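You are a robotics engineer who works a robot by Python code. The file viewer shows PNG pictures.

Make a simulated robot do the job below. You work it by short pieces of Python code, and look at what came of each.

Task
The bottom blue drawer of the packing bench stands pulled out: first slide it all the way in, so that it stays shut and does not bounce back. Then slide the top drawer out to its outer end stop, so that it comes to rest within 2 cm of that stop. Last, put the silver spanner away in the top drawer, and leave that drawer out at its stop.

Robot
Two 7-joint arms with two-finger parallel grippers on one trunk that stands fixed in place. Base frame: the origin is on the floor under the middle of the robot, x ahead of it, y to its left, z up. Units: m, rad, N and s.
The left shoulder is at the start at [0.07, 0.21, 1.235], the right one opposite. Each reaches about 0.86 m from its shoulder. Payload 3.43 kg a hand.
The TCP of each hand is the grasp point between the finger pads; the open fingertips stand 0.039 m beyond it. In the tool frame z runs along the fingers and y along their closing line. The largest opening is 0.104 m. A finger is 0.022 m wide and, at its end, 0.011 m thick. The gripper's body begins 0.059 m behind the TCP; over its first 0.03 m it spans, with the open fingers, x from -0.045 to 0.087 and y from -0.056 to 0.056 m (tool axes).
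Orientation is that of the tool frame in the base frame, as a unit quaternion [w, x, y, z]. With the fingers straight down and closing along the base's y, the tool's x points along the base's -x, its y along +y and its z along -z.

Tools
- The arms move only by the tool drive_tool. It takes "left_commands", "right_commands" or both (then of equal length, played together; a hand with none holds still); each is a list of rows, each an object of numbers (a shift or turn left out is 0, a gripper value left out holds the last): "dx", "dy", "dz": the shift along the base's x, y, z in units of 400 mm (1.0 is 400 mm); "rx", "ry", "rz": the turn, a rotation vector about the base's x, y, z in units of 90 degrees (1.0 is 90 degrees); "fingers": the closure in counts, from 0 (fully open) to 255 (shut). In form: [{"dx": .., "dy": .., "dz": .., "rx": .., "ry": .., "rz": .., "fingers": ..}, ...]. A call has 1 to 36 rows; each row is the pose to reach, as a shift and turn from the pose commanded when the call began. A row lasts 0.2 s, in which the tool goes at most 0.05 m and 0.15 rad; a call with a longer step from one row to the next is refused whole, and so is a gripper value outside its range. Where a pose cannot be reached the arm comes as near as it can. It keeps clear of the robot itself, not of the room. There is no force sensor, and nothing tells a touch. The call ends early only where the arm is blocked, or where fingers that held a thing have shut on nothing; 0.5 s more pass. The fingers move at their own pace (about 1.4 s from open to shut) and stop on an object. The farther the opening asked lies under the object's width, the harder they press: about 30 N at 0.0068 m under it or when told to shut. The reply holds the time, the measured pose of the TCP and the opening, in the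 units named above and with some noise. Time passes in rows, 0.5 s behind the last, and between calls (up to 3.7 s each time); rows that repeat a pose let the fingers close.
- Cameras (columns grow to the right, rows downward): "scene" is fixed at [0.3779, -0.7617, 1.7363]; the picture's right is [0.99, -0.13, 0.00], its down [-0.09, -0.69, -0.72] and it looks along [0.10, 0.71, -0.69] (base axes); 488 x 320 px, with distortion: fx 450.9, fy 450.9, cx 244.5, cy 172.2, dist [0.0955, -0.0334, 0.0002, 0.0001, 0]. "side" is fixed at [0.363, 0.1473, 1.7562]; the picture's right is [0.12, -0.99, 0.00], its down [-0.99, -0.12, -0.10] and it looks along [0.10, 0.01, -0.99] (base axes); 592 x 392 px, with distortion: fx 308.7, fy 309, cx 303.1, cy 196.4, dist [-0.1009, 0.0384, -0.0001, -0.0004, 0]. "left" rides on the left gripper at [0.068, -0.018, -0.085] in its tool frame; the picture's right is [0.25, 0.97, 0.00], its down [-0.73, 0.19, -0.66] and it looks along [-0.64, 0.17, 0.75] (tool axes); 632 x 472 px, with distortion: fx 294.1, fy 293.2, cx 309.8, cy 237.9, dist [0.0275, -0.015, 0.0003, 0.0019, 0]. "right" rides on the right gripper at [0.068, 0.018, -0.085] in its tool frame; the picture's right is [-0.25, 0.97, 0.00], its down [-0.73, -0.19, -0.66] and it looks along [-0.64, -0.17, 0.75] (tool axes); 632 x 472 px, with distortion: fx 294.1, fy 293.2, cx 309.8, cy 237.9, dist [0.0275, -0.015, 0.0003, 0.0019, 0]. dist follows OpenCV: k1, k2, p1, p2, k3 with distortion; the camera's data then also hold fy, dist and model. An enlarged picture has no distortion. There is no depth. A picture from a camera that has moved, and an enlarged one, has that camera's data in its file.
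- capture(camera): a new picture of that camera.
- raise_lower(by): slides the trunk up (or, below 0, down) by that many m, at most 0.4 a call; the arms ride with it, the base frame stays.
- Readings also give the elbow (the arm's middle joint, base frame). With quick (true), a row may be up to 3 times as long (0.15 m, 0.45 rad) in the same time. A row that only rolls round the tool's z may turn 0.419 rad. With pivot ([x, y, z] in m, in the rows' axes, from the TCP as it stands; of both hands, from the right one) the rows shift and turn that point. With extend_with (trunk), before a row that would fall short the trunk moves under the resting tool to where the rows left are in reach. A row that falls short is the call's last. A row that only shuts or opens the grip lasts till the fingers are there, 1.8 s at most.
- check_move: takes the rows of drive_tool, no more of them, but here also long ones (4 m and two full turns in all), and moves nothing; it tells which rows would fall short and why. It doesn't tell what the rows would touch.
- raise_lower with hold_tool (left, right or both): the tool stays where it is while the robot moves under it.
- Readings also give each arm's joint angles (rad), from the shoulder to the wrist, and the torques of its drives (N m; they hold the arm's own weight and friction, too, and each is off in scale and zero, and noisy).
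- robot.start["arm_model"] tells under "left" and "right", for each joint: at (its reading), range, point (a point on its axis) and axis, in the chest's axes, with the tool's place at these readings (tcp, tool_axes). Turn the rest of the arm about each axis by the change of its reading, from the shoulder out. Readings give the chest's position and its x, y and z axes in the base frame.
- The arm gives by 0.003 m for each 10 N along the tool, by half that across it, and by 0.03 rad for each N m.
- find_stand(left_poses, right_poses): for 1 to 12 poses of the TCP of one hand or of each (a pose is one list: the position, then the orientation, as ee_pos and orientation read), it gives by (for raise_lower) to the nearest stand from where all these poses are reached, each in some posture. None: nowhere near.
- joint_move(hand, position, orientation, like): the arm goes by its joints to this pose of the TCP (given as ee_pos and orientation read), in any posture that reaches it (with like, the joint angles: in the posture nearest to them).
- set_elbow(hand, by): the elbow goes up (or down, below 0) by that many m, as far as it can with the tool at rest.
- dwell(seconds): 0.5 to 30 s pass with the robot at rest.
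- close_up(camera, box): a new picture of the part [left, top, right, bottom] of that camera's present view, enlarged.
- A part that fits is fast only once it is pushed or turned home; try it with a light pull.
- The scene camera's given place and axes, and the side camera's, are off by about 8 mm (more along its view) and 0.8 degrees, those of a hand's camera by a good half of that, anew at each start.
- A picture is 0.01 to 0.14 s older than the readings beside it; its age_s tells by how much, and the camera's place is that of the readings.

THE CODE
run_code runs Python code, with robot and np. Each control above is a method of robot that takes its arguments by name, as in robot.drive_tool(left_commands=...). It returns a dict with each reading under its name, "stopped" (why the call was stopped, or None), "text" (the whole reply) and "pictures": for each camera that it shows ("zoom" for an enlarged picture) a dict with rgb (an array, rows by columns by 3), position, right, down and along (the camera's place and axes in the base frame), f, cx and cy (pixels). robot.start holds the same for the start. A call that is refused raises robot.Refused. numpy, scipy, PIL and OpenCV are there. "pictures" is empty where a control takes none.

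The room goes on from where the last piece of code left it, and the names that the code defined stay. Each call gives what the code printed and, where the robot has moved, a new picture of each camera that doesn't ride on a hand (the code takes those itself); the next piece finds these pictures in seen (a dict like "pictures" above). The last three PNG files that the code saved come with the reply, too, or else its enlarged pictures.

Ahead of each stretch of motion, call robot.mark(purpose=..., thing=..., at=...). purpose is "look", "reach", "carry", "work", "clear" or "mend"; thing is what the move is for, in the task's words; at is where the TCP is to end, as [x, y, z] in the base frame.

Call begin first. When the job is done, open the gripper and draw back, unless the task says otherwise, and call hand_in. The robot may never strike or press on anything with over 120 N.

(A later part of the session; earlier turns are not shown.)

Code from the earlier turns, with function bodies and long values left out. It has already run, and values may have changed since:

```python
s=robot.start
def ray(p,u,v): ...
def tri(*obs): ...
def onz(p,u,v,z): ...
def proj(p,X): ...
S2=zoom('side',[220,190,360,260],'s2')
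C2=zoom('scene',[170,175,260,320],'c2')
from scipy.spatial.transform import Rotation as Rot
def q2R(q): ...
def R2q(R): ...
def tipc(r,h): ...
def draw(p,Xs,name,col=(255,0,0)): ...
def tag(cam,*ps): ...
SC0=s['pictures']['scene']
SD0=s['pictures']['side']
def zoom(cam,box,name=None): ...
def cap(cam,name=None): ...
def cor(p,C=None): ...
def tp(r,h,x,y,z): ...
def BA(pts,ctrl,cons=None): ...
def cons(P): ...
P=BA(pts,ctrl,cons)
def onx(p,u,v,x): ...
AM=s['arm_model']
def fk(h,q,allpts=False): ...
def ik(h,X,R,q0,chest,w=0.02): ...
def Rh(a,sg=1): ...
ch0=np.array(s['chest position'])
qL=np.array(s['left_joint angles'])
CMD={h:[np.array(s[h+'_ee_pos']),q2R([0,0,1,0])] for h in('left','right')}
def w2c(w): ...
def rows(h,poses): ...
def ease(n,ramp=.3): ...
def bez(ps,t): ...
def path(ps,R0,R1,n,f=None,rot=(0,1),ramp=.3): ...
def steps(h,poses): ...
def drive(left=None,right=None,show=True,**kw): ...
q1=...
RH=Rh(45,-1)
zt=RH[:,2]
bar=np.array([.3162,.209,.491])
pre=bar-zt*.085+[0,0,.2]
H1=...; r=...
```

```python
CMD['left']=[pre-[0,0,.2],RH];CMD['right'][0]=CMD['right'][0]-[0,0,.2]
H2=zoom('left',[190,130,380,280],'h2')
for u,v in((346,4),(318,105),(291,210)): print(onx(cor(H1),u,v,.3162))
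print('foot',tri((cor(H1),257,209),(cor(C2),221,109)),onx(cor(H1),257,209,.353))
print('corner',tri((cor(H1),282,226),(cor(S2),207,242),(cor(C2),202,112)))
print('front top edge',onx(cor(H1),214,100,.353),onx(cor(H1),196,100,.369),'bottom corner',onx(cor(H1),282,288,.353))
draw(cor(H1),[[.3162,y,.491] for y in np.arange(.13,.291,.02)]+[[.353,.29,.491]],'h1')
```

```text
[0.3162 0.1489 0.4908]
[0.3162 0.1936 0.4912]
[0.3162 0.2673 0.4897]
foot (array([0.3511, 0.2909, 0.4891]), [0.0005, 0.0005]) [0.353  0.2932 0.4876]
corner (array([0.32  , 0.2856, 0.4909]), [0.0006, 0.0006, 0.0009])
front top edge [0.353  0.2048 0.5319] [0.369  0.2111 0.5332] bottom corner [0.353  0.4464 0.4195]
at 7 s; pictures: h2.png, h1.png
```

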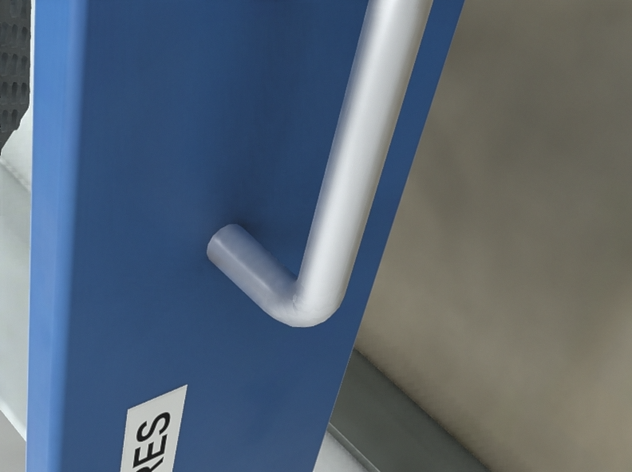

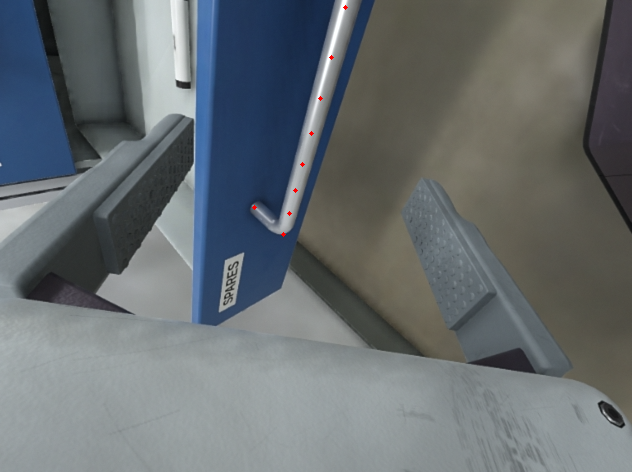

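```python
bar=np.array([.3162,.209,.4905]);g=bar-zt*.021
ps=path([CMD['left'][0],g],RH,RH,9,w2c(.028))+[(g,RH,255)]
r=drive(left=ps)
H3=cap('left','h3')
S4=zoom('side',[200,90,380,260],'s4')
ps=path([g,g+[.345,0,0]],RH,RH,24,255)
print(robot.check_move(left_commands=rows('left',ps))['text'])
```

```text
left cmd [0.3014 0.209  0.5053] err mm [-0.7 -0.8  0.6] rot [-0.004  0.005  0.002] w 0.0113 tq [-1.13, 8.26, 3.33, 8.25, 0.35, 1.19, -0.27]
None time_s: 10.2
left_ee_pos: [0.3007, 0.2082, 0.5059]
left_orientation: [-0.268, 0.655, -0.653, 0.27]
left_gripper_width: 0.0113
left_joint angles: [-0.442, 0.579, -0.777, 2.023, 0.723, -0.649, 1.878]
left_joint torques: [-1.13, 8.26, 3.33, 8.25, 0.35, 1.19, -0.27]
left_elbow: [-0.0423, 0.3862, 0.747]
right_ee_pos: [0.4394, -0.0681, 0.8378]
right_orientation: [0.0, 0.0, 1.0, -0.001]
right_gripper_width: 0.104
right_joint angles: [2.073, 0.272, -1.986, 2.009, -1.126, 0.326, -3.005]
right_joint torques: [15.36, -0.85, 6.28, -2.06, 0.19, 0.18, 0.19]
right_elbow: [0.3828, -0.2784, 1.1923]
left joints allow a turn about the tool's z of: [5.061, -1.222]
trunk travel left (down, up): [-0.53, 0.41]
chest position: [0.0029, 0.0001, 1.0336]
chest axes: [[1.0, 0.0, -0.0023], [0.0, 1.0, -0.0007], [0.0023, 0.0007, 1.0]]
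every row is in reach
at 10 s; pictures: scene, side, h3.png, s4.png
```

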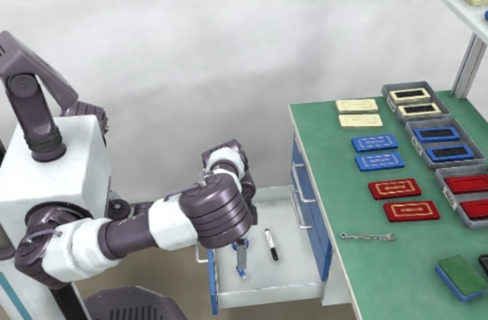

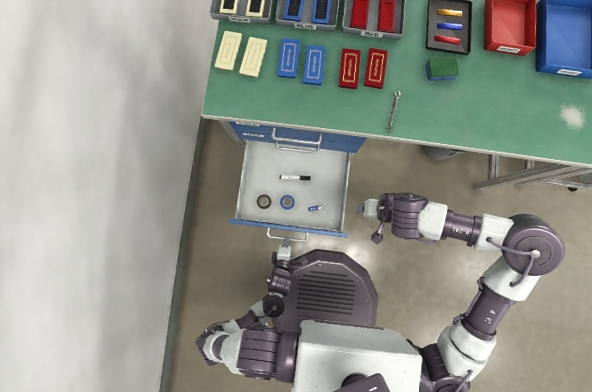

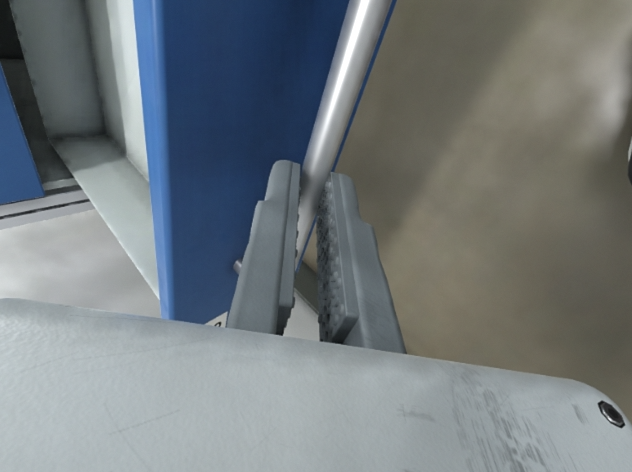

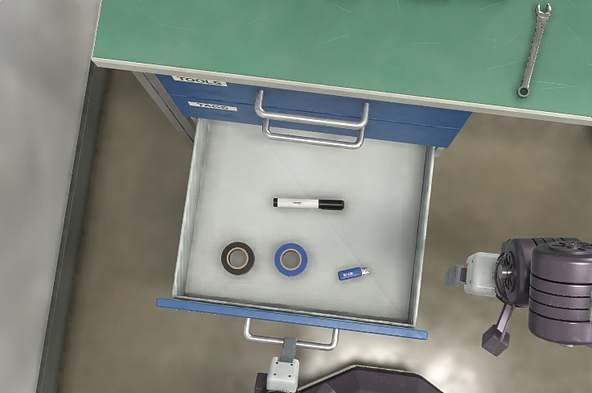

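```python
robot.mark(purpose='work',thing='bottom blue drawer',at=(g+[.342,0,0]).round(3).tolist())
ps=path([g,g+[.340,0,0]],RH,RH,26,255,ramp=.42)
r=drive(left=ps)
H4=cap('left','h4')
S5=zoom('side',[220,110,380,170],'s5')
R5=zoom('right',[300,50,632,300],'r5')
```

```text
left cmd [0.6414 0.209  0.5053] err mm [-0.6  1.   0.3] rot [-0.005  0.006  0.001] w 0.0111 tq [12.0, 5.01, 6.21, 8.43, 1.19, 1.52, -0.29]
None time_s: 15.6
left_ee_pos: [0.6408, 0.21, 0.5056]
left_orientation: [-0.267, 0.655, -0.653, 0.27]
left_gripper_width: 0.0111
left_joint angles: [0.391, 0.316, -0.564, 1.192, -0.052, -0.695, 2.244]
left_joint torques: [12.0, 5.01, 6.21, 8.43, 1.19, 1.52, -0.29]
left_elbow: [0.2237, 0.3047, 0.7288]
right_ee_pos: [0.4394, -0.0683, 0.8379]
right_orientation: [0.0, 0.0, 1.0, -0.001]
right_gripper_width: 0.104
right_joint angles: [2.075, 0.274, -1.984, 2.014, -1.126, 0.325, -3.0]
right_joint torques: [15.51, -0.7, 6.29, -2.32, 0.22, 0.14, 0.17]
right_elbow: [0.3812, -0.2823, 1.1944]
left joints allow a turn about the tool's z of: [6.283, -1.745]
trunk travel left (down, up): [-0.53, 0.41]
chest position: [0.0031, 0.0016, 1.0344]
chest axes: [[1.0, 0.0, -0.0034], [0.0, 1.0, -0.0005], [0.0034, 0.0005, 1.0]]
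at 16 s; pictures: scene, side, h4.png, s5.png, r5.png
```

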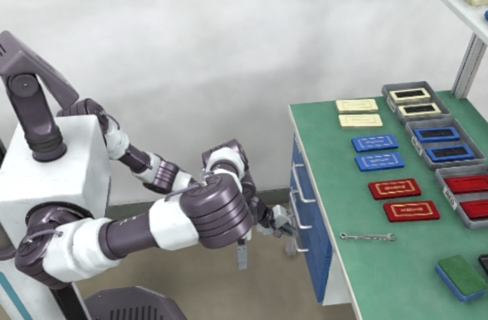

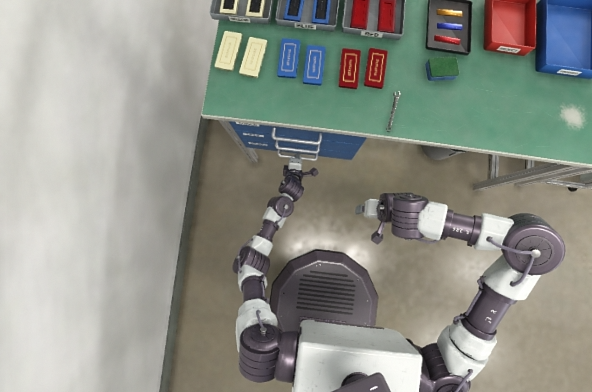

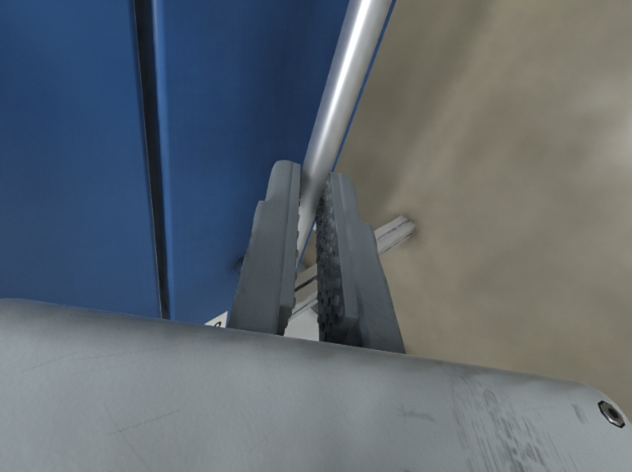

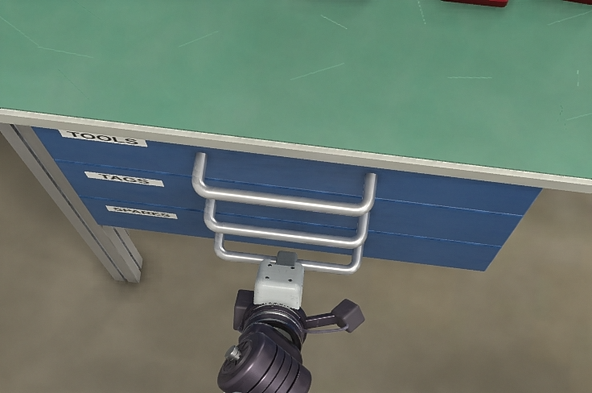

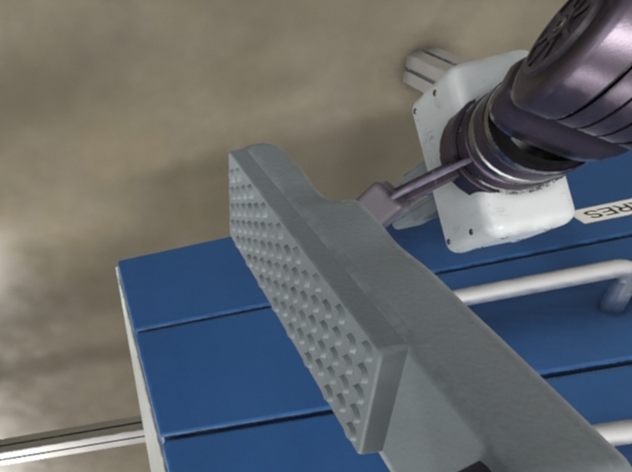

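```python
Ra=zoom('right',[340,170,440,300],'ra')
p=g+[.343,0,0]
r=drive(left=[(g+[.3415,0,0],RH,255),(p,RH,255)],show=False)
Rb=zoom('right',[340,170,440,300],'rb')
H5=cap('left','h5')
```

```text
left cmd [0.6444 0.209  0.5053] err mm [-3.5  1.   0.4] rot [-0.006  0.009  0.002] w 0.0111 tq [13.87, 3.99, 6.01, 7.49, 1.47, 2.04, -0.34]
at 16 s; pictures: scene, side, ra.png, rb.png, h5.png
```

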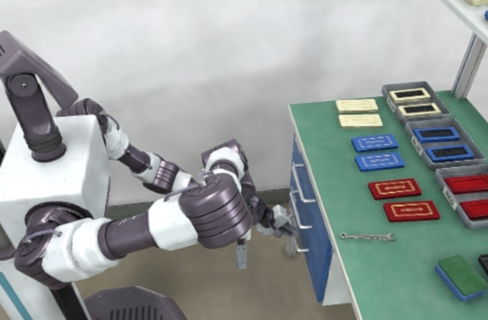

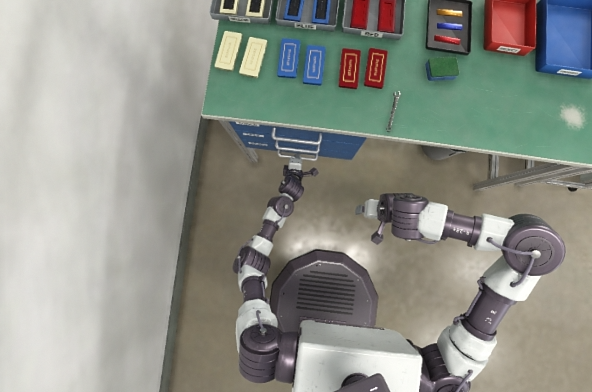

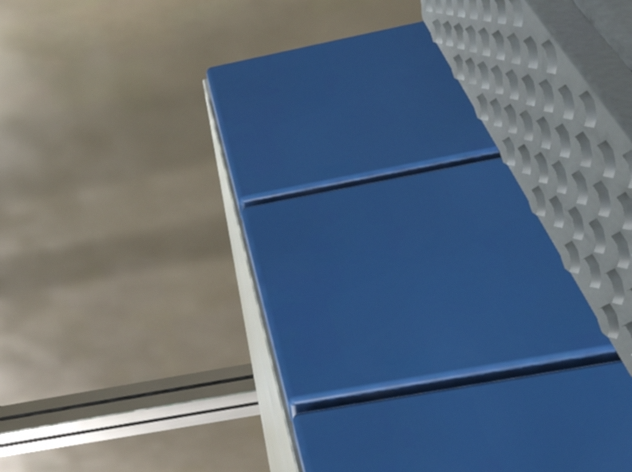

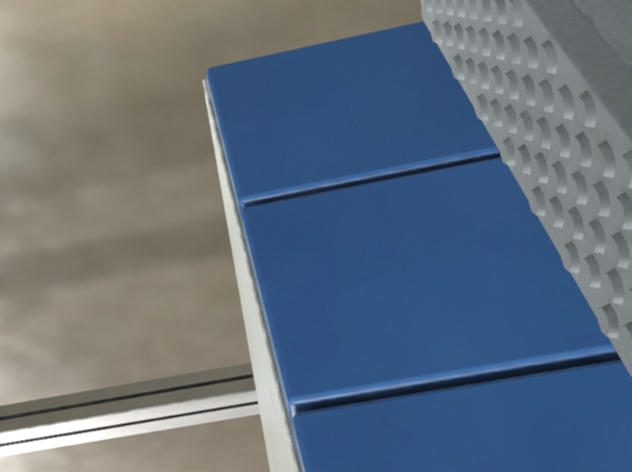

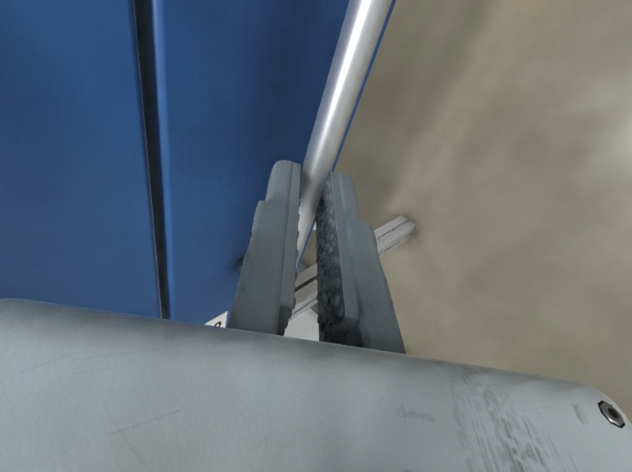

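```python
qR=np.array(r['right_joint angles']);qL=np.array(r['left_joint angles'])
ax=P['throat']-P['ring'];yaw=np.arctan2(ax[1],ax[0]);print(np.degrees(yaw))
def Rs(t,yw): return Rot.from_euler('z',yw).as_matrix()@Rot.from_euler('y',-np.radians(t)).as_matrix()@q2R([0,0,1,0])
c=(P['throat']+P['ring'])/2;c[2]=.823
for by in(0,-.05,-.1,-.17):
    for t in(5,10,15,20,25):
        R=Rs(t,yaw);X=c-R[:,2]*.039-R[:,0]*.004+[0,0,.003]
        q,e,m=ik('right',X,R,qR,ch0+[0,0,by]);print(by,t,round(e,3),round(m,2),q.round(2))
for by in(.04,0,-.04):
    q=qL.copy();o=[]
    for x in(.657,.5,.4,.316,.25,.2):
        q,e,m=ik('left',np.array([x,.21,.734])-zt*.021,RH,q,ch0+[0,0,by]);o.append((x,round(float(e),3),round(float(m),2)))
    print(by,o)
```

```text
-8.21862869868723
0 5 0.976 0.0 [ 1.62 -0.04 -2.57  0.8  -0.51  0.42 -3.  ]
0 10 0.893 0.0 [ 1.64 -0.05 -2.57  0.85 -0.55  0.32 -3.  ]
0 15 0.81 0.0 [ 1.64 -0.07 -2.57  0.9  -0.57  0.21 -3.  ]
0 20 0.73 0.0 [ 1.65 -0.08 -2.57  0.94 -0.6   0.11 -3.  ]
0 25 0.653 0.0 [ 1.64 -0.09 -2.57  0.98 -0.62  0.01 -3.  ]
-0.05 5 0.924 0.0 [ 1.72 -0.04 -2.57  0.86 -0.54  0.47 -3.  ]
-0.05 10 0.839 0.0 [ 1.74 -0.05 -2.57  0.91 -0.57  0.37 -3.  ]
-0.05 15 0.754 0.0 [ 1.75 -0.06 -2.57  0.96 -0.59  0.27 -3.  ]
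-0.05 20 0.671 0.0 [ 1.75 -0.07 -2.57  1.01 -0.62  0.17 -3.  ]
-0.05 25 0.589 0.0 [ 1.75 -0.08 -2.57  1.05 -0.64  0.07 -3.  ]
-0.1 5 0.892 0.0 [ 1.82 -0.03 -2.57  0.9  -0.55  0.53 -3.  ]
-0.1 10 0.805 0.0 [ 1.83 -0.04 -2.57  0.96 -0.58  0.43 -3.  ]
-0.1 15 0.719 0.0 [ 1.85 -0.05 -2.57  1.01 -0.61  0.33 -3.  ]
-0.1 20 0.633 0.0 [ 1.85 -0.06 -2.57  1.06 -0.63  0.23 -3.  ]
-0.1 25 0.548 0.0 [ 1.86 -0.07 -2.57  1.1  -0.65  0.13 -3.  ]
-0.17 5 0.878 0.0 [ 1.94 -0.02 -2.57  0.94 -0.56  0.62 -3.  ]
-0.17 10 0.791 0.0 [ 1.96 -0.03 -2.57  1.   -0.59  0.52 -3.  ]
-0.17 15 0.703 0.0 [ 1.97 -0.04 -2.57  1.05 -0.61  0.42 -3.  ]
-0.17 20 0.614 0.0 [ 1.99 -0.05 -2.57  1.1  -0.64  0.32 -3.  ]
-0.17 25 0.527 0.0 [ 1.99 -0.06 -2.57  1.15 -0.66  0.22 -3.  ]
0.04 [(0.657, 0.0, 0.63), (0.5, 0.0, 0.71), (0.4, 0.0, 0.58), (0.316, 0.0, 0.48), (0.25, 0.0, 0.45), (0.2, 0.0, 0.46)]
0 [(0.657, 0.0, 0.65), (0.5, 0.0, 0.65), (0.4, 0.0, 0.44), (0.316, 0.0, 0.33), (0.25, 0.0, 0.29), (0.2, 0.0, 0.3)]
-0.04 [(0.657, 0.0, 0.65), (0.5, 0.0, 0.52), (0.4, 0.0, 0.3), (0.316, 0.0, 0.18), (0.25, 0.0, 0.14), (0.2, 0.0, 0.14)]
at 16 s; pictures: none, as the robot has not moved
```

```python
rng=np.random.default_rng(0)
def ikall(h,X,R,ch,n=8):
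    rg=np.array(AM[h]['range']);out=[]
    for i in range(n):
        q0=rg.mean(1)+(rng.random(7)-.5)*(rg[:,1]-rg[:,0])*.8
        q,e,m=ik(h,X,R,q0,ch);out.append((round(float(e),3),round(float(m),2),q))
    out.sort(key=lambda o:(o[0]>.003)*o[0]*100-o[1]);return out
for by in(0,-.08,-.16):
    for t in(10,15,20,25,30,35):
        R=Rs(t,yaw);X=c-R[:,2]*.039-R[:,0]*.006+[0,0,.003]
        o=ikall('right',X,R,ch0+[0,0,by],6)[0];print(by,t,o[0],o[1],o[2].round(2))
```

```text
0 10 0.259 0.15 [ 1.21 -0.17 -0.13  0.19 -0.   -1.16  0.35]
0 15 0.129 0.16 [ 1.2  -0.18 -0.17  0.19 -0.   -1.12  0.38]
0 20 0.007 0.22 [ 1.16 -0.18 -0.21  0.26  0.03 -1.1   0.38]
0 25 0.001 0.35 [ 1.16 -0.05 -0.64  0.39 -0.6  -0.98  1.17]
0 30 0.0 0.43 [ 1.08  0.02 -0.75  0.63 -0.65 -1.    1.34]
0 35 0.0 0.5 [ 1.14  0.1  -1.11  0.73 -0.76 -0.83  1.73]
-0.08 10 0.139 0.15 [ 1.33 -0.18 -0.1   0.19 -0.   -1.32  0.35]
-0.08 15 0.006 0.21 [ 1.3  -0.18 -0.14  0.24  0.01 -1.31  0.36]
-0.08 20 0.001 0.32 [ 1.27 -0.08 -0.38  0.37 -0.67 -1.22  1.07]
-0.08 25 0.0 0.38 [ 1.17 -0.02 -0.44  0.62 -0.78 -1.26  1.23]
-0.08 30 0.0 0.45 [ 1.18  0.04 -0.66  0.72 -0.94 -1.13  1.54]
-0.08 35 0.0 0.51 [ 1.16  0.11 -0.8   0.87 -0.95 -1.08  1.68]
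-0.16 10 0.092 0.16 [ 1.46 -0.18 -0.08  0.19  0.   -1.46  0.34]
-0.16 15 0.001 0.26 [ 1.37 -0.14 -0.13  0.38 -0.31 -1.51  0.64]
-0.16 20 0.0 0.3 [ 1.26 -0.11 -0.16  0.62 -0.57 -1.55  0.88]
-0.16 25 0.0 0.37 [ 1.39 -0.03 -0.48  0.48 -1.09 -1.22  1.5 ]
-0.16 30 0.0 0.37 [ 1.16 -0.04 -0.28  0.86 -0.91 -1.48  1.27]
-0.16 35 0.0 0.34 [ 0.98 -0.06 -0.36  1.16 -0.07 -1.56  0.55]
at 16 s; pictures: none, as the robot has not moved
```

```python
bart=np.array([.6565,.209,.7335]);gt=bart-zt*.021;UP=.18
pt=bart-zt*.105-[0,0,UP]
p0=CMD['left'][0]
ps=[(p0,RH,w2c(.027))]+path([p0,[.580,.209,.562],pt],RH,RH,8,w2c(.027))
ck=robot.check_move(left_commands=rows('left',ps+[(gt-[d,0,UP],RH,None) for d in np.arange(0,.45,.04)]))['text'];print(ck)
if ck.startswith('every'):
    robot.mark(purpose='clear',thing='bottom blue drawer',at=pt.round(3).tolist())
    r=drive(left=ps,show=False)
    robot.mark(purpose='reach',thing='top drawer',at=gt.round(3).tolist())
    r=robot.raise_lower(by=UP);print(r['stopped'],r['text'])
    for h in CMD: CMD[h][0]=CMD[h][0]+[0,0,UP]
    H6=cap('left');draw(cor(H6),[[.6565,y,.7335] for y in np.arange(.13,.291,.02)]+[[.6925,.29,.7335]],'h6')
    S6=zoom('side',[220,110,380,170],'s6')
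```

```text
every row is in reach
left cmd [0.5823 0.209  0.6277] err mm [ 0.5 -0.6 -0. ] rot [ 0.005 -0.001  0.003] w 0.027 tq [9.24, 6.95, 6.67, 7.58, 1.13, 0.87, -0.29]
None time_s: 21.7
left_ee_pos: [0.5828, 0.2093, 0.8062]
left_orientation: [-0.273, 0.654, -0.653, 0.269]
left_gripper_width: 0.027
left_joint angles: [0.248, 0.421, -0.391, 1.803, -0.291, -1.126, 2.388]
left_joint torques: [9.04, 8.08, 6.29, 8.52, 0.9, 0.8, -0.22]
left_elbow: [0.1776, 0.3452, 0.9046]
right_ee_pos: [0.4397, -0.0658, 1.0175]
right_orientation: [0.0, 0.0, 1.0, -0.001]
right_gripper_width: 0.104
right_joint angles: [2.073, 0.272, -1.986, 2.012, -1.124, 0.323, -3.0]
right_joint torques: [15.92, -0.43, 6.42, -1.81, 0.11, 0.3, 0.23]
right_elbow: [0.3802, -0.2783, 1.3723]
trunk travel left (down, up): [-0.71, 0.23]
chest position: [0.0042, 0.001, 1.2144]
chest axes: [[1.0, 0.0, -0.004], [0.0, 1.0, -0.0006], [0.004, 0.0006, 1.0]]
at 22 s; pictures: scene, side, h6.png, s6.png
```

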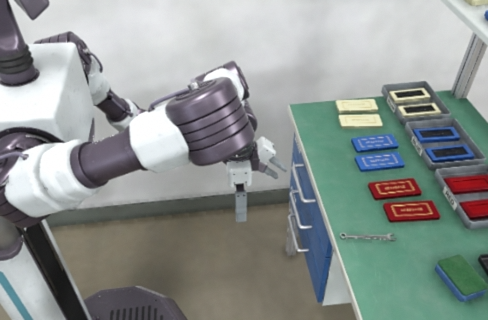

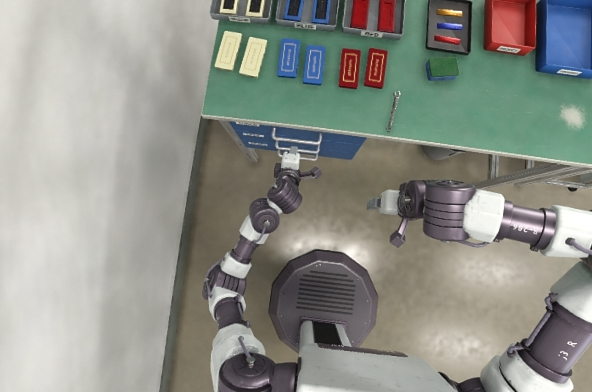

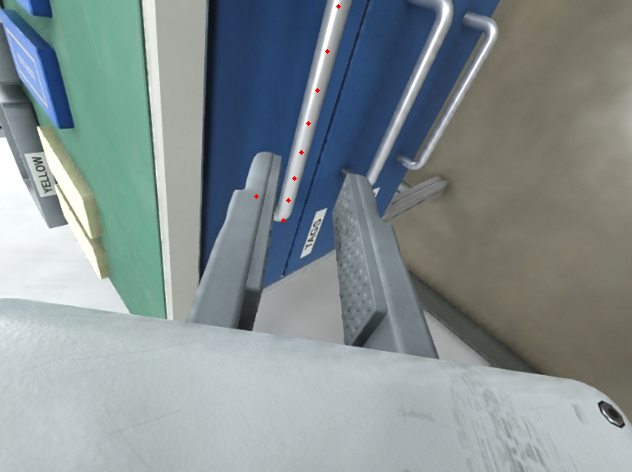

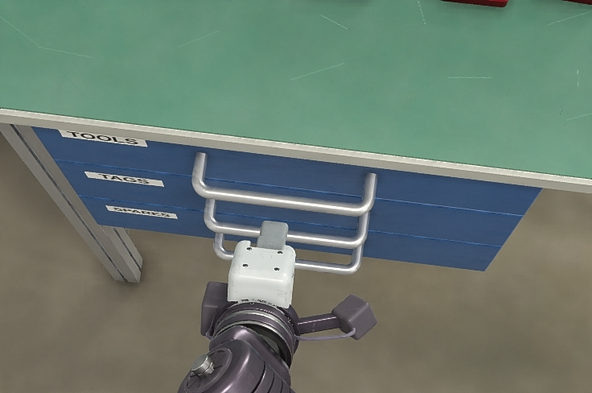

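```python
ps=path([CMD['left'][0],gt],RH,RH,7,w2c(.027))+[(gt,RH,255)]
r=drive(left=ps,show=False)
H7=cap('left','h7')
print(robot.check_move(left_commands=rows('left',path([gt,gt-[.44,0,0]],RH,RH,30,255)))['text'])
```

```text
left cmd [0.6417 0.209  0.7483] err mm [ 1.7 -1.8 -1.1] rot [-0.001 -0.001  0.003] w 0.0124 tq [9.7, 5.41, 5.03, 6.93, 0.33, 0.37, -0.3]
every row is in reach
at 24 s; pictures: scene, side, h7.png
```

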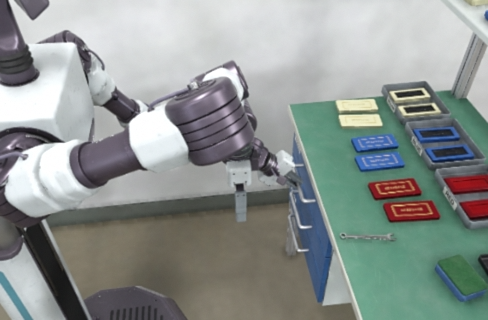

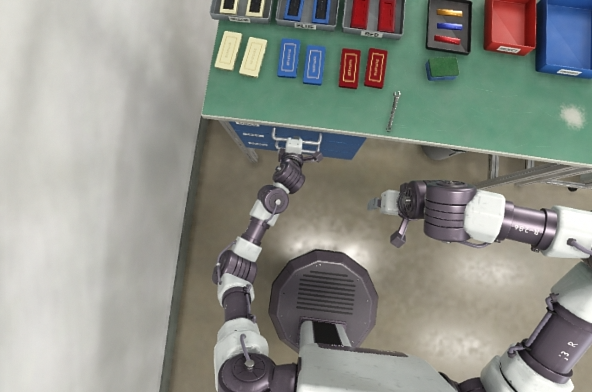

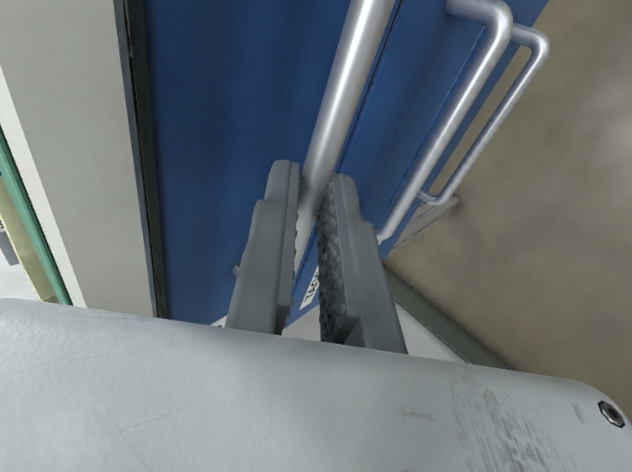

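```python
robot.mark(purpose='work',thing='top drawer',at=(gt-[.343,0,0]).round(3).tolist())
n=30;t=(np.arange(3000)+.5)/3000
v=np.sin(np.minimum(1,t/.3)*np.pi/2)**1.5*np.sin(np.minimum(1,(1-t)/.6)*np.pi/2)**1.3
u=np.concatenate([[0],np.cumsum(v)]);u/=u[-1];u=np.interp(np.arange(1,n+1)/n,np.linspace(0,1,3001),u)
r=drive(left=[(gt-[.343*k,0,0],RH,255) for k in u])
H8=cap('left','h8')
S8=zoom('side',[190,100,400,270],'s8')
R8=cap('right','r8')
```

```text
left cmd [0.2987 0.209  0.7483] err mm [ 4.5 -0.3  1.5] rot [ 0.001 -0.005  0.005] w 0.0124 tq [-5.78, 8.01, 0.9, 7.04, 0.58, -0.75, -0.39]
None time_s: 30.3
left_ee_pos: [0.3032, 0.2087, 0.7498]
left_orientation: [-0.273, 0.654, -0.651, 0.271]
left_gripper_width: 0.0124
left_joint angles: [-0.469, 0.59, -0.778, 2.255, 0.878, -0.771, 1.66]
left_joint torques: [-5.78, 8.01, 0.9, 7.04, 0.58, -0.75, -0.39]
left_elbow: [-0.0511, 0.3903, 0.9328]
right_ee_pos: [0.4417, -0.0675, 1.0177]
right_orientation: [0.0, 0.0, 1.0, -0.001]
right_gripper_width: 0.104
right_joint angles: [2.073, 0.272, -1.986, 2.011, -1.124, 0.325, -3.002]
right_joint torques: [15.94, -0.59, 6.42, -1.89, 0.22, 0.08, 0.26]
right_elbow: [0.3821, -0.2762, 1.3728]
left joints allow a turn about the tool's z of: [4.712, -1.396]
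trunk travel left (down, up): [-0.71, 0.23]
chest position: [0.0039, 0.0005, 1.2146]
chest axes: [[1.0, -0.0002, -0.0037], [0.0002, 1.0, -0.0002], [0.0037, 0.0002, 1.0]]
at 30 s; pictures: scene, side, h8.png, s8.png, r8.png
```

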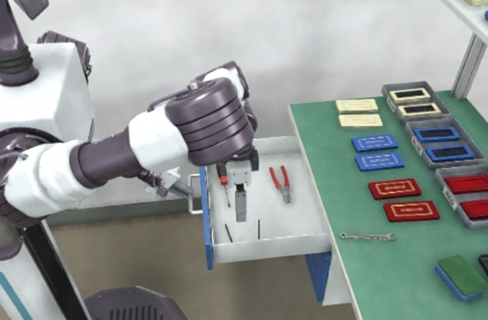

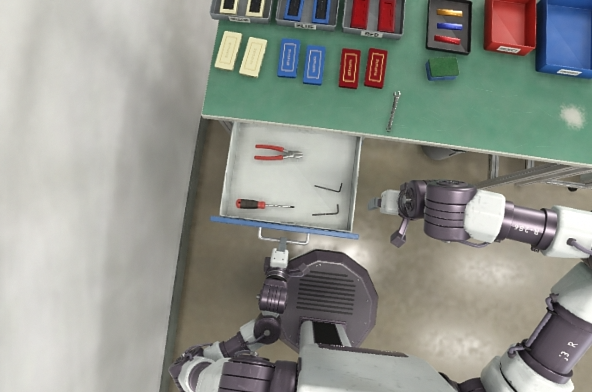

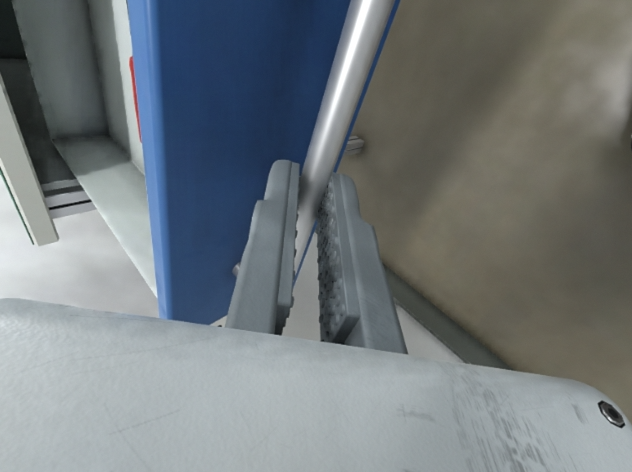

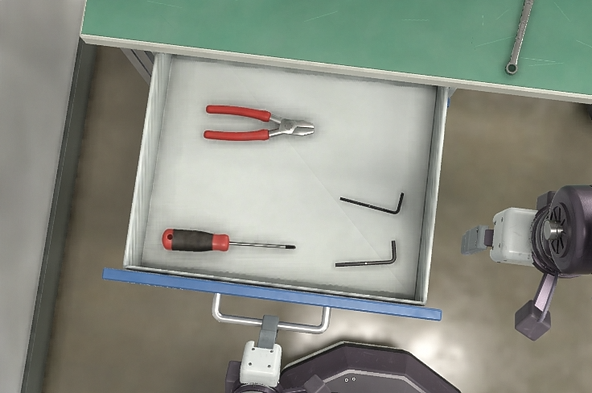

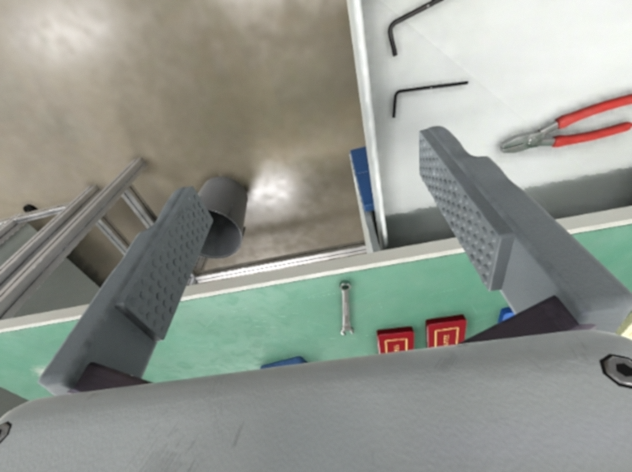

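```python
Sa=zoom('side',[300,205,375,255],'sa')
r=drive(left=[(gt-[d,0,0],RH,255) for d in(.345,.347,.349)],show=False)
print(r['left_ee_pos'])
Sb=zoom('side',[300,205,375,255],'sb')
def blue(p):
    im=p['rgb'].astype(float);m=(im[...,2]-im[...,0]>45);ys,xs=np.nonzero(m);return xs.mean(),ys.mean()
print(onz(cor(Sa),*blue(Sa),.777),onz(cor(Sb),*blue(Sb),.777))
H9=cap('left','h9')
```

```text
left cmd [0.2927 0.209  0.7483] err mm [10.3 -0.3  1.4] rot [-0.002 -0.013  0.004] w 0.0124 tq [-9.68, 10.72, -1.13, 4.83, 1.17, -2.74, -0.3]
[0.303, 0.2087, 0.7497]
[0.3604 0.0659 0.777 ] [0.3604 0.0659 0.777 ]
at 31 s; pictures: scene, side, sa.png, sb.png, h9.png
```

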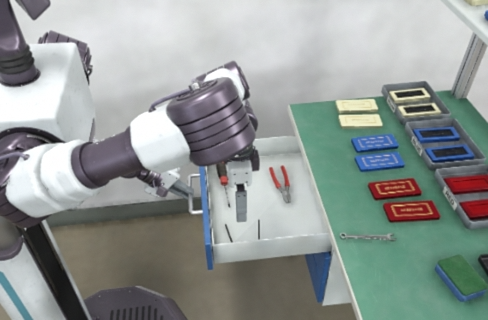

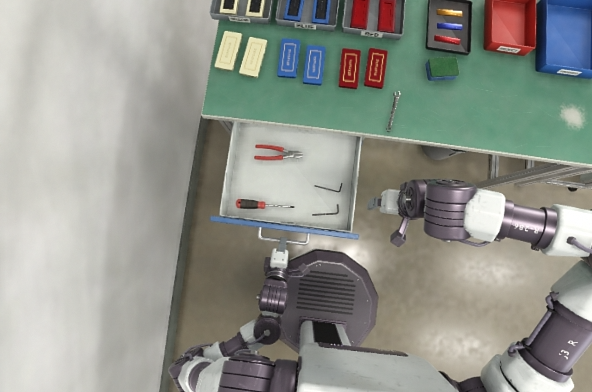

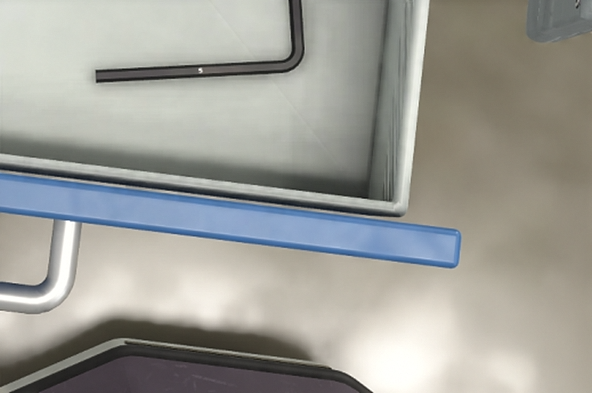

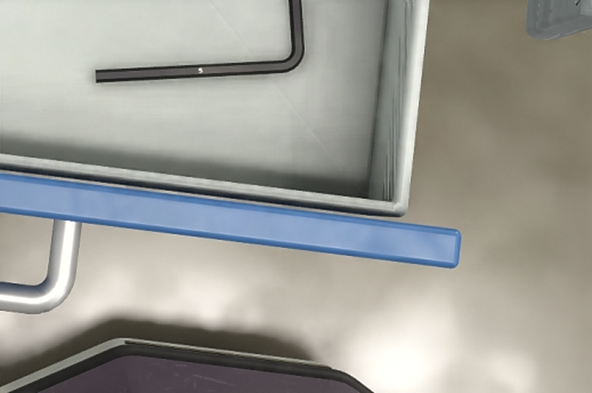

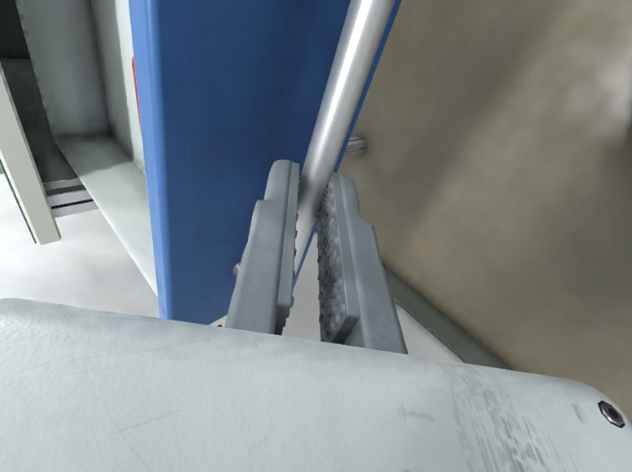

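```python
C9=zoom('scene',[210,150,340,260],'c9');S9=zoom('side',[245,130,375,225],'s9');R9=zoom('right',[370,0,632,195],'r9')
qR=np.array(r['right_joint angles']);ch=np.array(r['chest position'])
g2=gt-[.341,0,0]
pl=[(g2,RH,255),(g2,RH,w2c(.027))]+path([g2,g2-zt*.07,g2-zt*.075+[-.02,.035,0]],RH,RH,7,w2c(.027))
print(robot.check_move(left_commands=rows('left',pl))['text'])
def Rf(t,yw,roll=-np.pi): return Rot.from_euler('z',yw).as_matrix()@Rot.from_euler('y',-np.radians(t)).as_matrix()@Rot.from_euler('z',roll).as_matrix()@q2R([0,0,1,0])
for t_ in(22,25,28,32):
    R=Rf(t_,yaw);X=c-R[:,2]*.039+R[:,0]*.007+[0,0,.003];pre=X+[-.025,0.004,.07]
    ps=path([CMD['right'][0],[.62,-.075,1.02],pre],CMD['right'][1],R,30,w2c(.04),ramp=.2)
    ps=[(p,Rf(t_*k,yaw*k,-np.pi*k),f) for (p,_,f),k in zip(ps,ease(30,.2))]
    print(t_,X.round(3),steps('right',ps),robot.check_move(right_commands=rows('right',ps+path([pre,X],R,R,5)))['text'])
```

```text
every row is in reach
22 [ 0.756 -0.088  0.865] (np.float64(0.0123), np.float64(0.132)) right hand would fall short: row 27, 34, 35 (row 27: joint 3 at its end (1 is at the shoulder); short by 0.008 m and 4.171 rad; another posture of the arm reaches the last pose; with extend_with the robot looks for a place from which the rows are in reach)
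25 [ 0.754 -0.088  0.864] (np.float64(0.0123), np.float64(0.132)) right hand would fall short: row 27 (row 27: joint 3 at its end (1 is at the shoulder); short by 0.007 m and 4.067 rad; another posture of the arm reaches the last pose; with extend_with the robot looks for a place from which the rows are in reach)
28 [ 0.752 -0.087  0.864] (np.float64(0.0122), np.float64(0.133)) right hand would fall short: row 27 (row 27: joint 3 at its end (1 is at the shoulder); short by 0.007 m and 3.962 rad; another posture of the arm reaches the last pose; with extend_with the robot looks for a place from which the rows are in reach)
32 [ 0.749 -0.087  0.863] (np.float64(0.0121), np.float64(0.133)) right hand would fall short: row 27 (row 27: joint 3, 7 at its end (1 is at the shoulder); short by 0.007 m and 3.84 rad; another posture of the arm reaches the last pose; with extend_with the robot looks for a place from which the rows are in reach)
at 31 s; pictures: scene, side, c9.png, s9.png, r9.png
```

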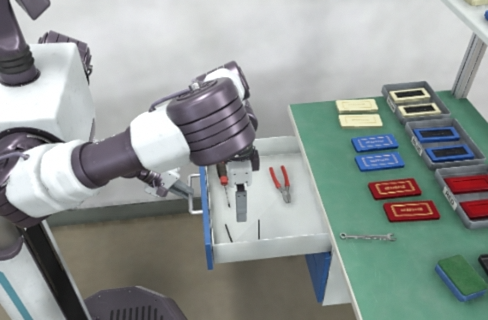

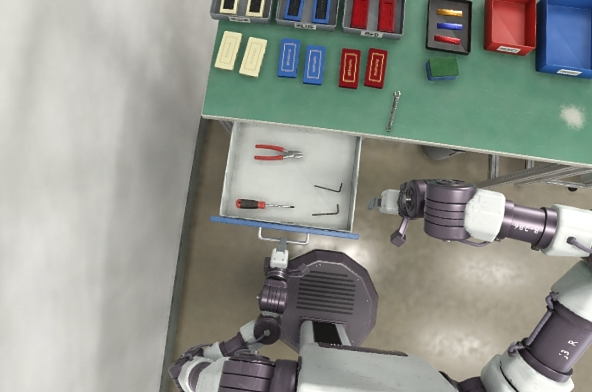

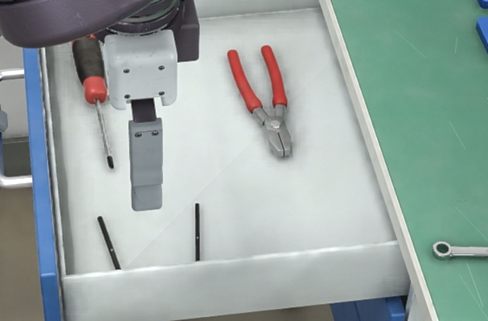

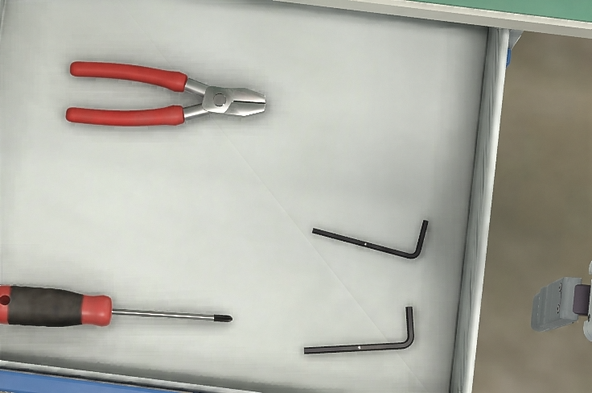

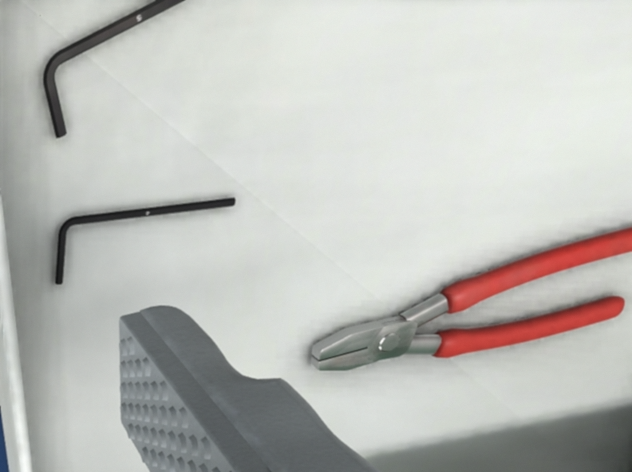

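```python
def rows(h,poses):
    p0,R0=CMD[h];out=[];prev=np.zeros(3)
    for p,R,f in poses:
        d=(np.array(p)-p0)/.4;rv=Rot.from_matrix(R@R0.T).as_rotvec();n_=np.linalg.norm(rv)
        if n_>1e-6:
            alt=rv*(1-2*np.pi/n_)
            if np.linalg.norm(alt-prev)<np.linalg.norm(rv-prev): rv=alt
        prev=rv;r=rv/(np.pi/2)
        o=dict(dx=float(d[0]),dy=float(d[1]),dz=float(d[2]),rx=float(r[0]),ry=float(r[1]),rz=float(r[2]))
        if f is not None:o['fingers']=float(f)
        out.append(o)
    return out
for t_ in(22,24,26,28):
    R=Rf(t_,yaw);X=c-R[:,2]*.039+R[:,0]*.007+[0,0,.003];pre=X+[-.025,0.004,.07]
    ps=path([CMD['right'][0],[.62,-.075,1.02],pre],CMD['right'][1],R,30,w2c(.04),ramp=.2)
    ps=[(p,Rf(t_*k,yaw*k,-np.pi*k),f) for (p,_,f),k in zip(ps,ease(30,.2))]
    print(t_,X.round(3),steps('right',ps),robot.check_move(right_commands=rows('right',ps+path([pre,X],R,R,5)))['text'])
    q=qR.copy()
    for i,(p,R_,f) in enumerate(ps[2::3]+[(X,R,0)]):
        q,e,m=ik('right',p,R_,q,ch)
        if t_==26: print('   ',q.round(2),round(e,3),round(m,2),(fk('right',q,True)[2][3]+ch).round(2))
new={'key1':[(C9,197,204),(S9,313,231),(R9,235,202)],'key2':[(C9,100,217),(S9,304,351)],'key1s':[(S9,425,221),(R9,59,284)],'key2s':[(S9,409,307),(R9,60,135)],'pivot':[(C9,275,123),(S9,220,99),(R9,389,342)],'drv':[(C9,112,169),(S9,233,319)]}
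for k,v in new.items(): print(k,*tri(*[(cor(p),u,v_) for p,u,v_ in v]))
print('side wall',onz(cor(S9),492,200,.76))
```

```text
22 [ 0.756 -0.088  0.865] (np.float64(0.0123), np.float64(0.132)) right hand would fall short: row 34, 35 (row 34: joint 3 at its end (1 is at the shoulder); short by 0.01 m and 0.0 rad; another posture of the arm reaches the last pose; with extend_with the robot looks for a place from which the rows are in reach)
24 [ 0.754 -0.088  0.864] (np.float64(0.0123), np.float64(0.132)) every row is in reach
26 [ 0.753 -0.087  0.864] (np.float64(0.0122), np.float64(0.133)) every row is in reach
    [ 2.12  0.24 -2.08  1.98 -1.03  0.34 -2.9 ] 0.0 0.11 [ 0.38 -0.27  1.39]
    [ 2.1   0.22 -2.1   1.88 -1.04  0.31 -2.63] 0.0 0.37 [ 0.38 -0.27  1.38]
    [ 2.07  0.21 -2.11  1.77 -1.06  0.28 -2.33] 0.0 0.4 [ 0.39 -0.26  1.37]
    [ 2.02  0.19 -2.1   1.65 -1.09  0.24 -2.03] 0.0 0.38 [ 0.4  -0.26  1.36]
    [ 1.96  0.18 -2.09  1.51 -1.1   0.19 -1.73] 0.0 0.36 [ 0.4  -0.25  1.34]
    [ 1.89  0.15 -2.07  1.37 -1.12  0.13 -1.44] 0.0 0.35 [ 0.41 -0.24  1.32]
    [ 1.81  0.12 -2.04  1.21 -1.13  0.06 -1.17] 0.0 0.34 [ 0.42 -0.23  1.29]
    [ 1.72  0.09 -1.97  1.03 -1.13 -0.02 -0.91] 0.0 0.34 [ 0.43 -0.22  1.26]
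    [ 1.62  0.05 -1.87  0.83 -1.13 -0.12 -0.73] 0.0 0.34 [ 0.43 -0.2   1.23]
    [ 1.58  0.04 -1.81  0.75 -1.13 -0.17 -0.7 ] 0.0 0.34 [ 0.43 -0.2   1.21]
    [ 1.46 -0.18 -2.4   0.36 -0.81  0.31 -0.53] 0.003 0.17 [ 0.41 -0.13  1.16]
28 [ 0.752 -0.087  0.864] (np.float64(0.0122), np.float64(0.133)) every row is in reach
key1 [0.5216 0.1279 0.6744] [0.0004, 0.0011, 0.0014]
key2 [0.4173 0.1239 0.674 ] [0.0005, 0.0005]
key1s [0.5425 0.0321 0.6734] [0.0017, 0.0017]
key2s [0.4668 0.038  0.6699] [0.0013, 0.0013]
pivot [0.6233 0.2214 0.6862] [0.0009, 0.0006, 0.0011]
drv [0.4368 0.1875 0.676 ] [0.0002, 0.0002]
side wall [ 0.5499 -0.0088  0.76  ]
at 31 s; pictures: scene, side
```

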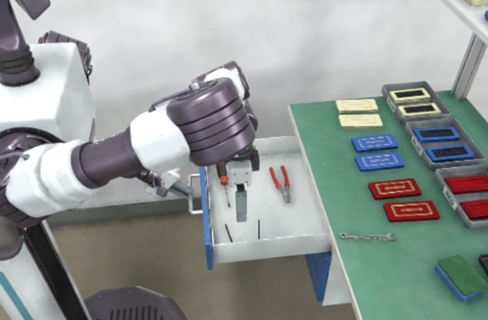

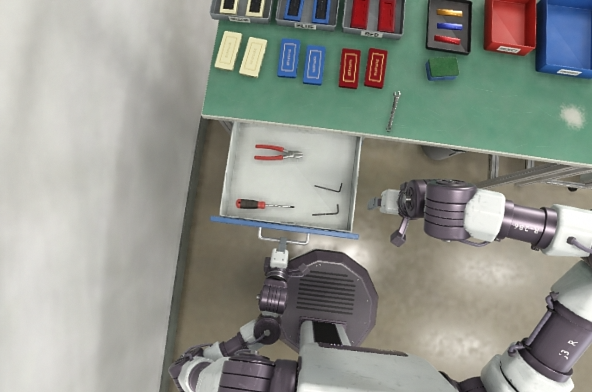

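```python
for t_ in(25,27):
  for cx,cy,yw in((.52,.22,60),(.52,.21,50),(.52,.23,75)):
    R=Rf(t_,yaw);X=c-R[:,2]*.039+R[:,0]*.007+[0,0,.003];pre=X+[-.025,0.004,.07]
    ps=path([CMD['right'][0],[.62,-.075,1.02],pre],CMD['right'][1],R,14,w2c(.04),ramp=.2)
    ps=[(p,Rf(t_*k,yaw*k,-np.pi*k),f) for (p,_,f),k in zip(ps,ease(14,.2))]
    Rp=Rf(t_,np.radians(yw));Xp=np.array([cx,cy,.671])-Rp[:,2]*.039+Rp[:,0]*.007+[0,0,.003]
    al=ps+path([pre,X],R,R,3)+path([X,X+[-.02,0,.1],Xp+[0,0,.26],Xp],R,Rp,16,rot=(.1,.75))
    print(t_,cx,cy,yw,robot.check_move(right_commands=rows('right',al))['text'])
print(Rf(25,yaw).round(3))
```

```text
25 0.52 0.22 60 every row is in reach
25 0.52 0.21 50 every row is in reach
25 0.52 0.23 75 right hand would fall short: row 32, 33 (row 32: the arm would meet the robot's body; short by 0.006 m and 0.0 rad; the last pose is in reach with the trunk moved by -0.1 m; with extend_with the robot looks for a place from which the rows are in reach)
27 0.52 0.22 60 every row is in reach
27 0.52 0.21 50 every row is in reach
27 0.52 0.23 75 every row is in reach
[[ 0.897 -0.143  0.418]
 [-0.13  -0.99  -0.06 ]
 [ 0.423  0.    -0.906]]
at 31 s; pictures: scene, side
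```

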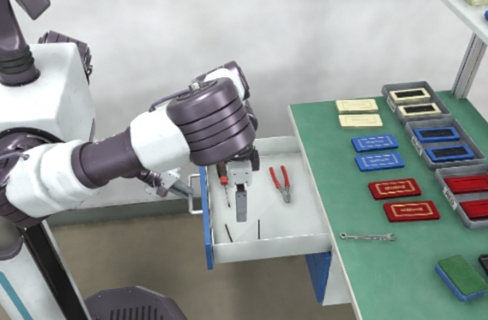

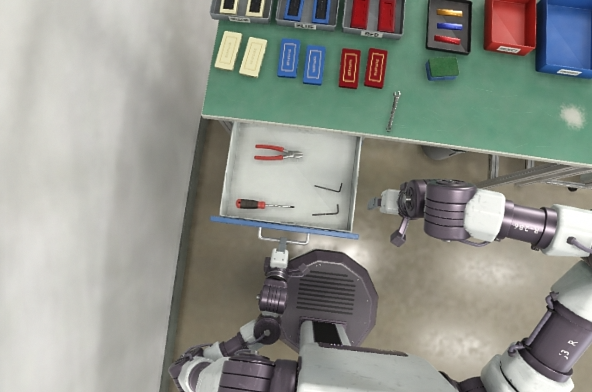

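```python
robot.mark(purpose='clear',thing='top drawer',at=pl[-1][0].round(3).tolist())
r=drive(left=pl,show=False)
Sc=zoom('side',[300,205,375,255]);print(onz(cor(Sc),*blue(Sc),.777))
TL=26;RG=Rf(TL,yaw);X=c-RG[:,2]*.039+RG[:,0]*.007+[0,0,.003];pre=X+[-.02,0.003,.05]
if r['stopped'] is None and abs(onz(cor(Sc),*blue(Sc),.777)[0]-.3604)<.005:
    robot.mark(purpose='reach',thing='silver spanner',at=X.round(3).tolist())
    ps=path([CMD['right'][0],[.66,-.075,1.02],pre],CMD['right'][1],RG,28,w2c(.036),ramp=.2)
    ps=[(p,Rf(TL*k,yaw*k,-np.pi*k),f) for (p,_,f),k in zip(ps,ease(28,.2))]
    print(steps('right',ps))
    r=drive(right=ps)
    G1=cap('right','g1');G2=zoom('scene',[315,185,420,265],'g2');G3=zoom('side',[350,65,460,145],'g3')
```

```text
left cmd [0.2276 0.244  0.8014] err mm [ 1.7 -0.6  0.3] rot [0.    0.004 0.003] w 0.0269 tq [-3.53, 7.47, 2.42, 7.57, -0.21, 1.29, -0.26]
[0.3604 0.0659 0.777 ]
(np.float64(0.0139), np.float64(0.142))
right cmd [ 0.733  -0.0845  0.9141] err mm [-1.2 -0.6  0.3] rot [-0.005 -0.001  0.003] w 0.0358 tq [22.47, -1.59, 4.96, -0.92, 0.86, -0.54, 0.24]
None time_s: 40.2
left_ee_pos: [0.2296, 0.2432, 0.8016]
left_orientation: [-0.27, 0.655, -0.653, 0.269]
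left_gripper_width: 0.0269
left_joint angles: [-0.764, 0.714, -0.742, 2.503, 1.0, -0.656, 1.545]
left_joint torques: [-4.45, 9.2, 2.48, 7.74, -0.19, 1.18, -0.19]
left_elbow: [-0.1071, 0.4265, 0.9942]
right_ee_pos: [0.7318, -0.0851, 0.9144]
right_orientation: [0.018, 0.972, -0.068, 0.225]
right_gripper_width: 0.0358
right_joint angles: [1.546, 0.037, -1.799, 0.714, -1.094, -0.188, -0.742]
right_joint torques: [22.47, -1.59, 4.96, -0.92, 0.86, -0.54, 0.24]
right_elbow: [0.4261, -0.1933, 1.1999]
right joints allow a turn about the tool's z of: [6.283, -2.793]
trunk travel left (down, up): [-0.71, 0.23]
chest position: [0.0034, 0.0008, 1.2145]
chest axes: [[1.0, 0.0, -0.0026], [0.0, 1.0, -0.0009], [0.0026, 0.0009, 1.0]]
at 40 s; pictures: scene, side, g1.png, g2.png, g3.png
```

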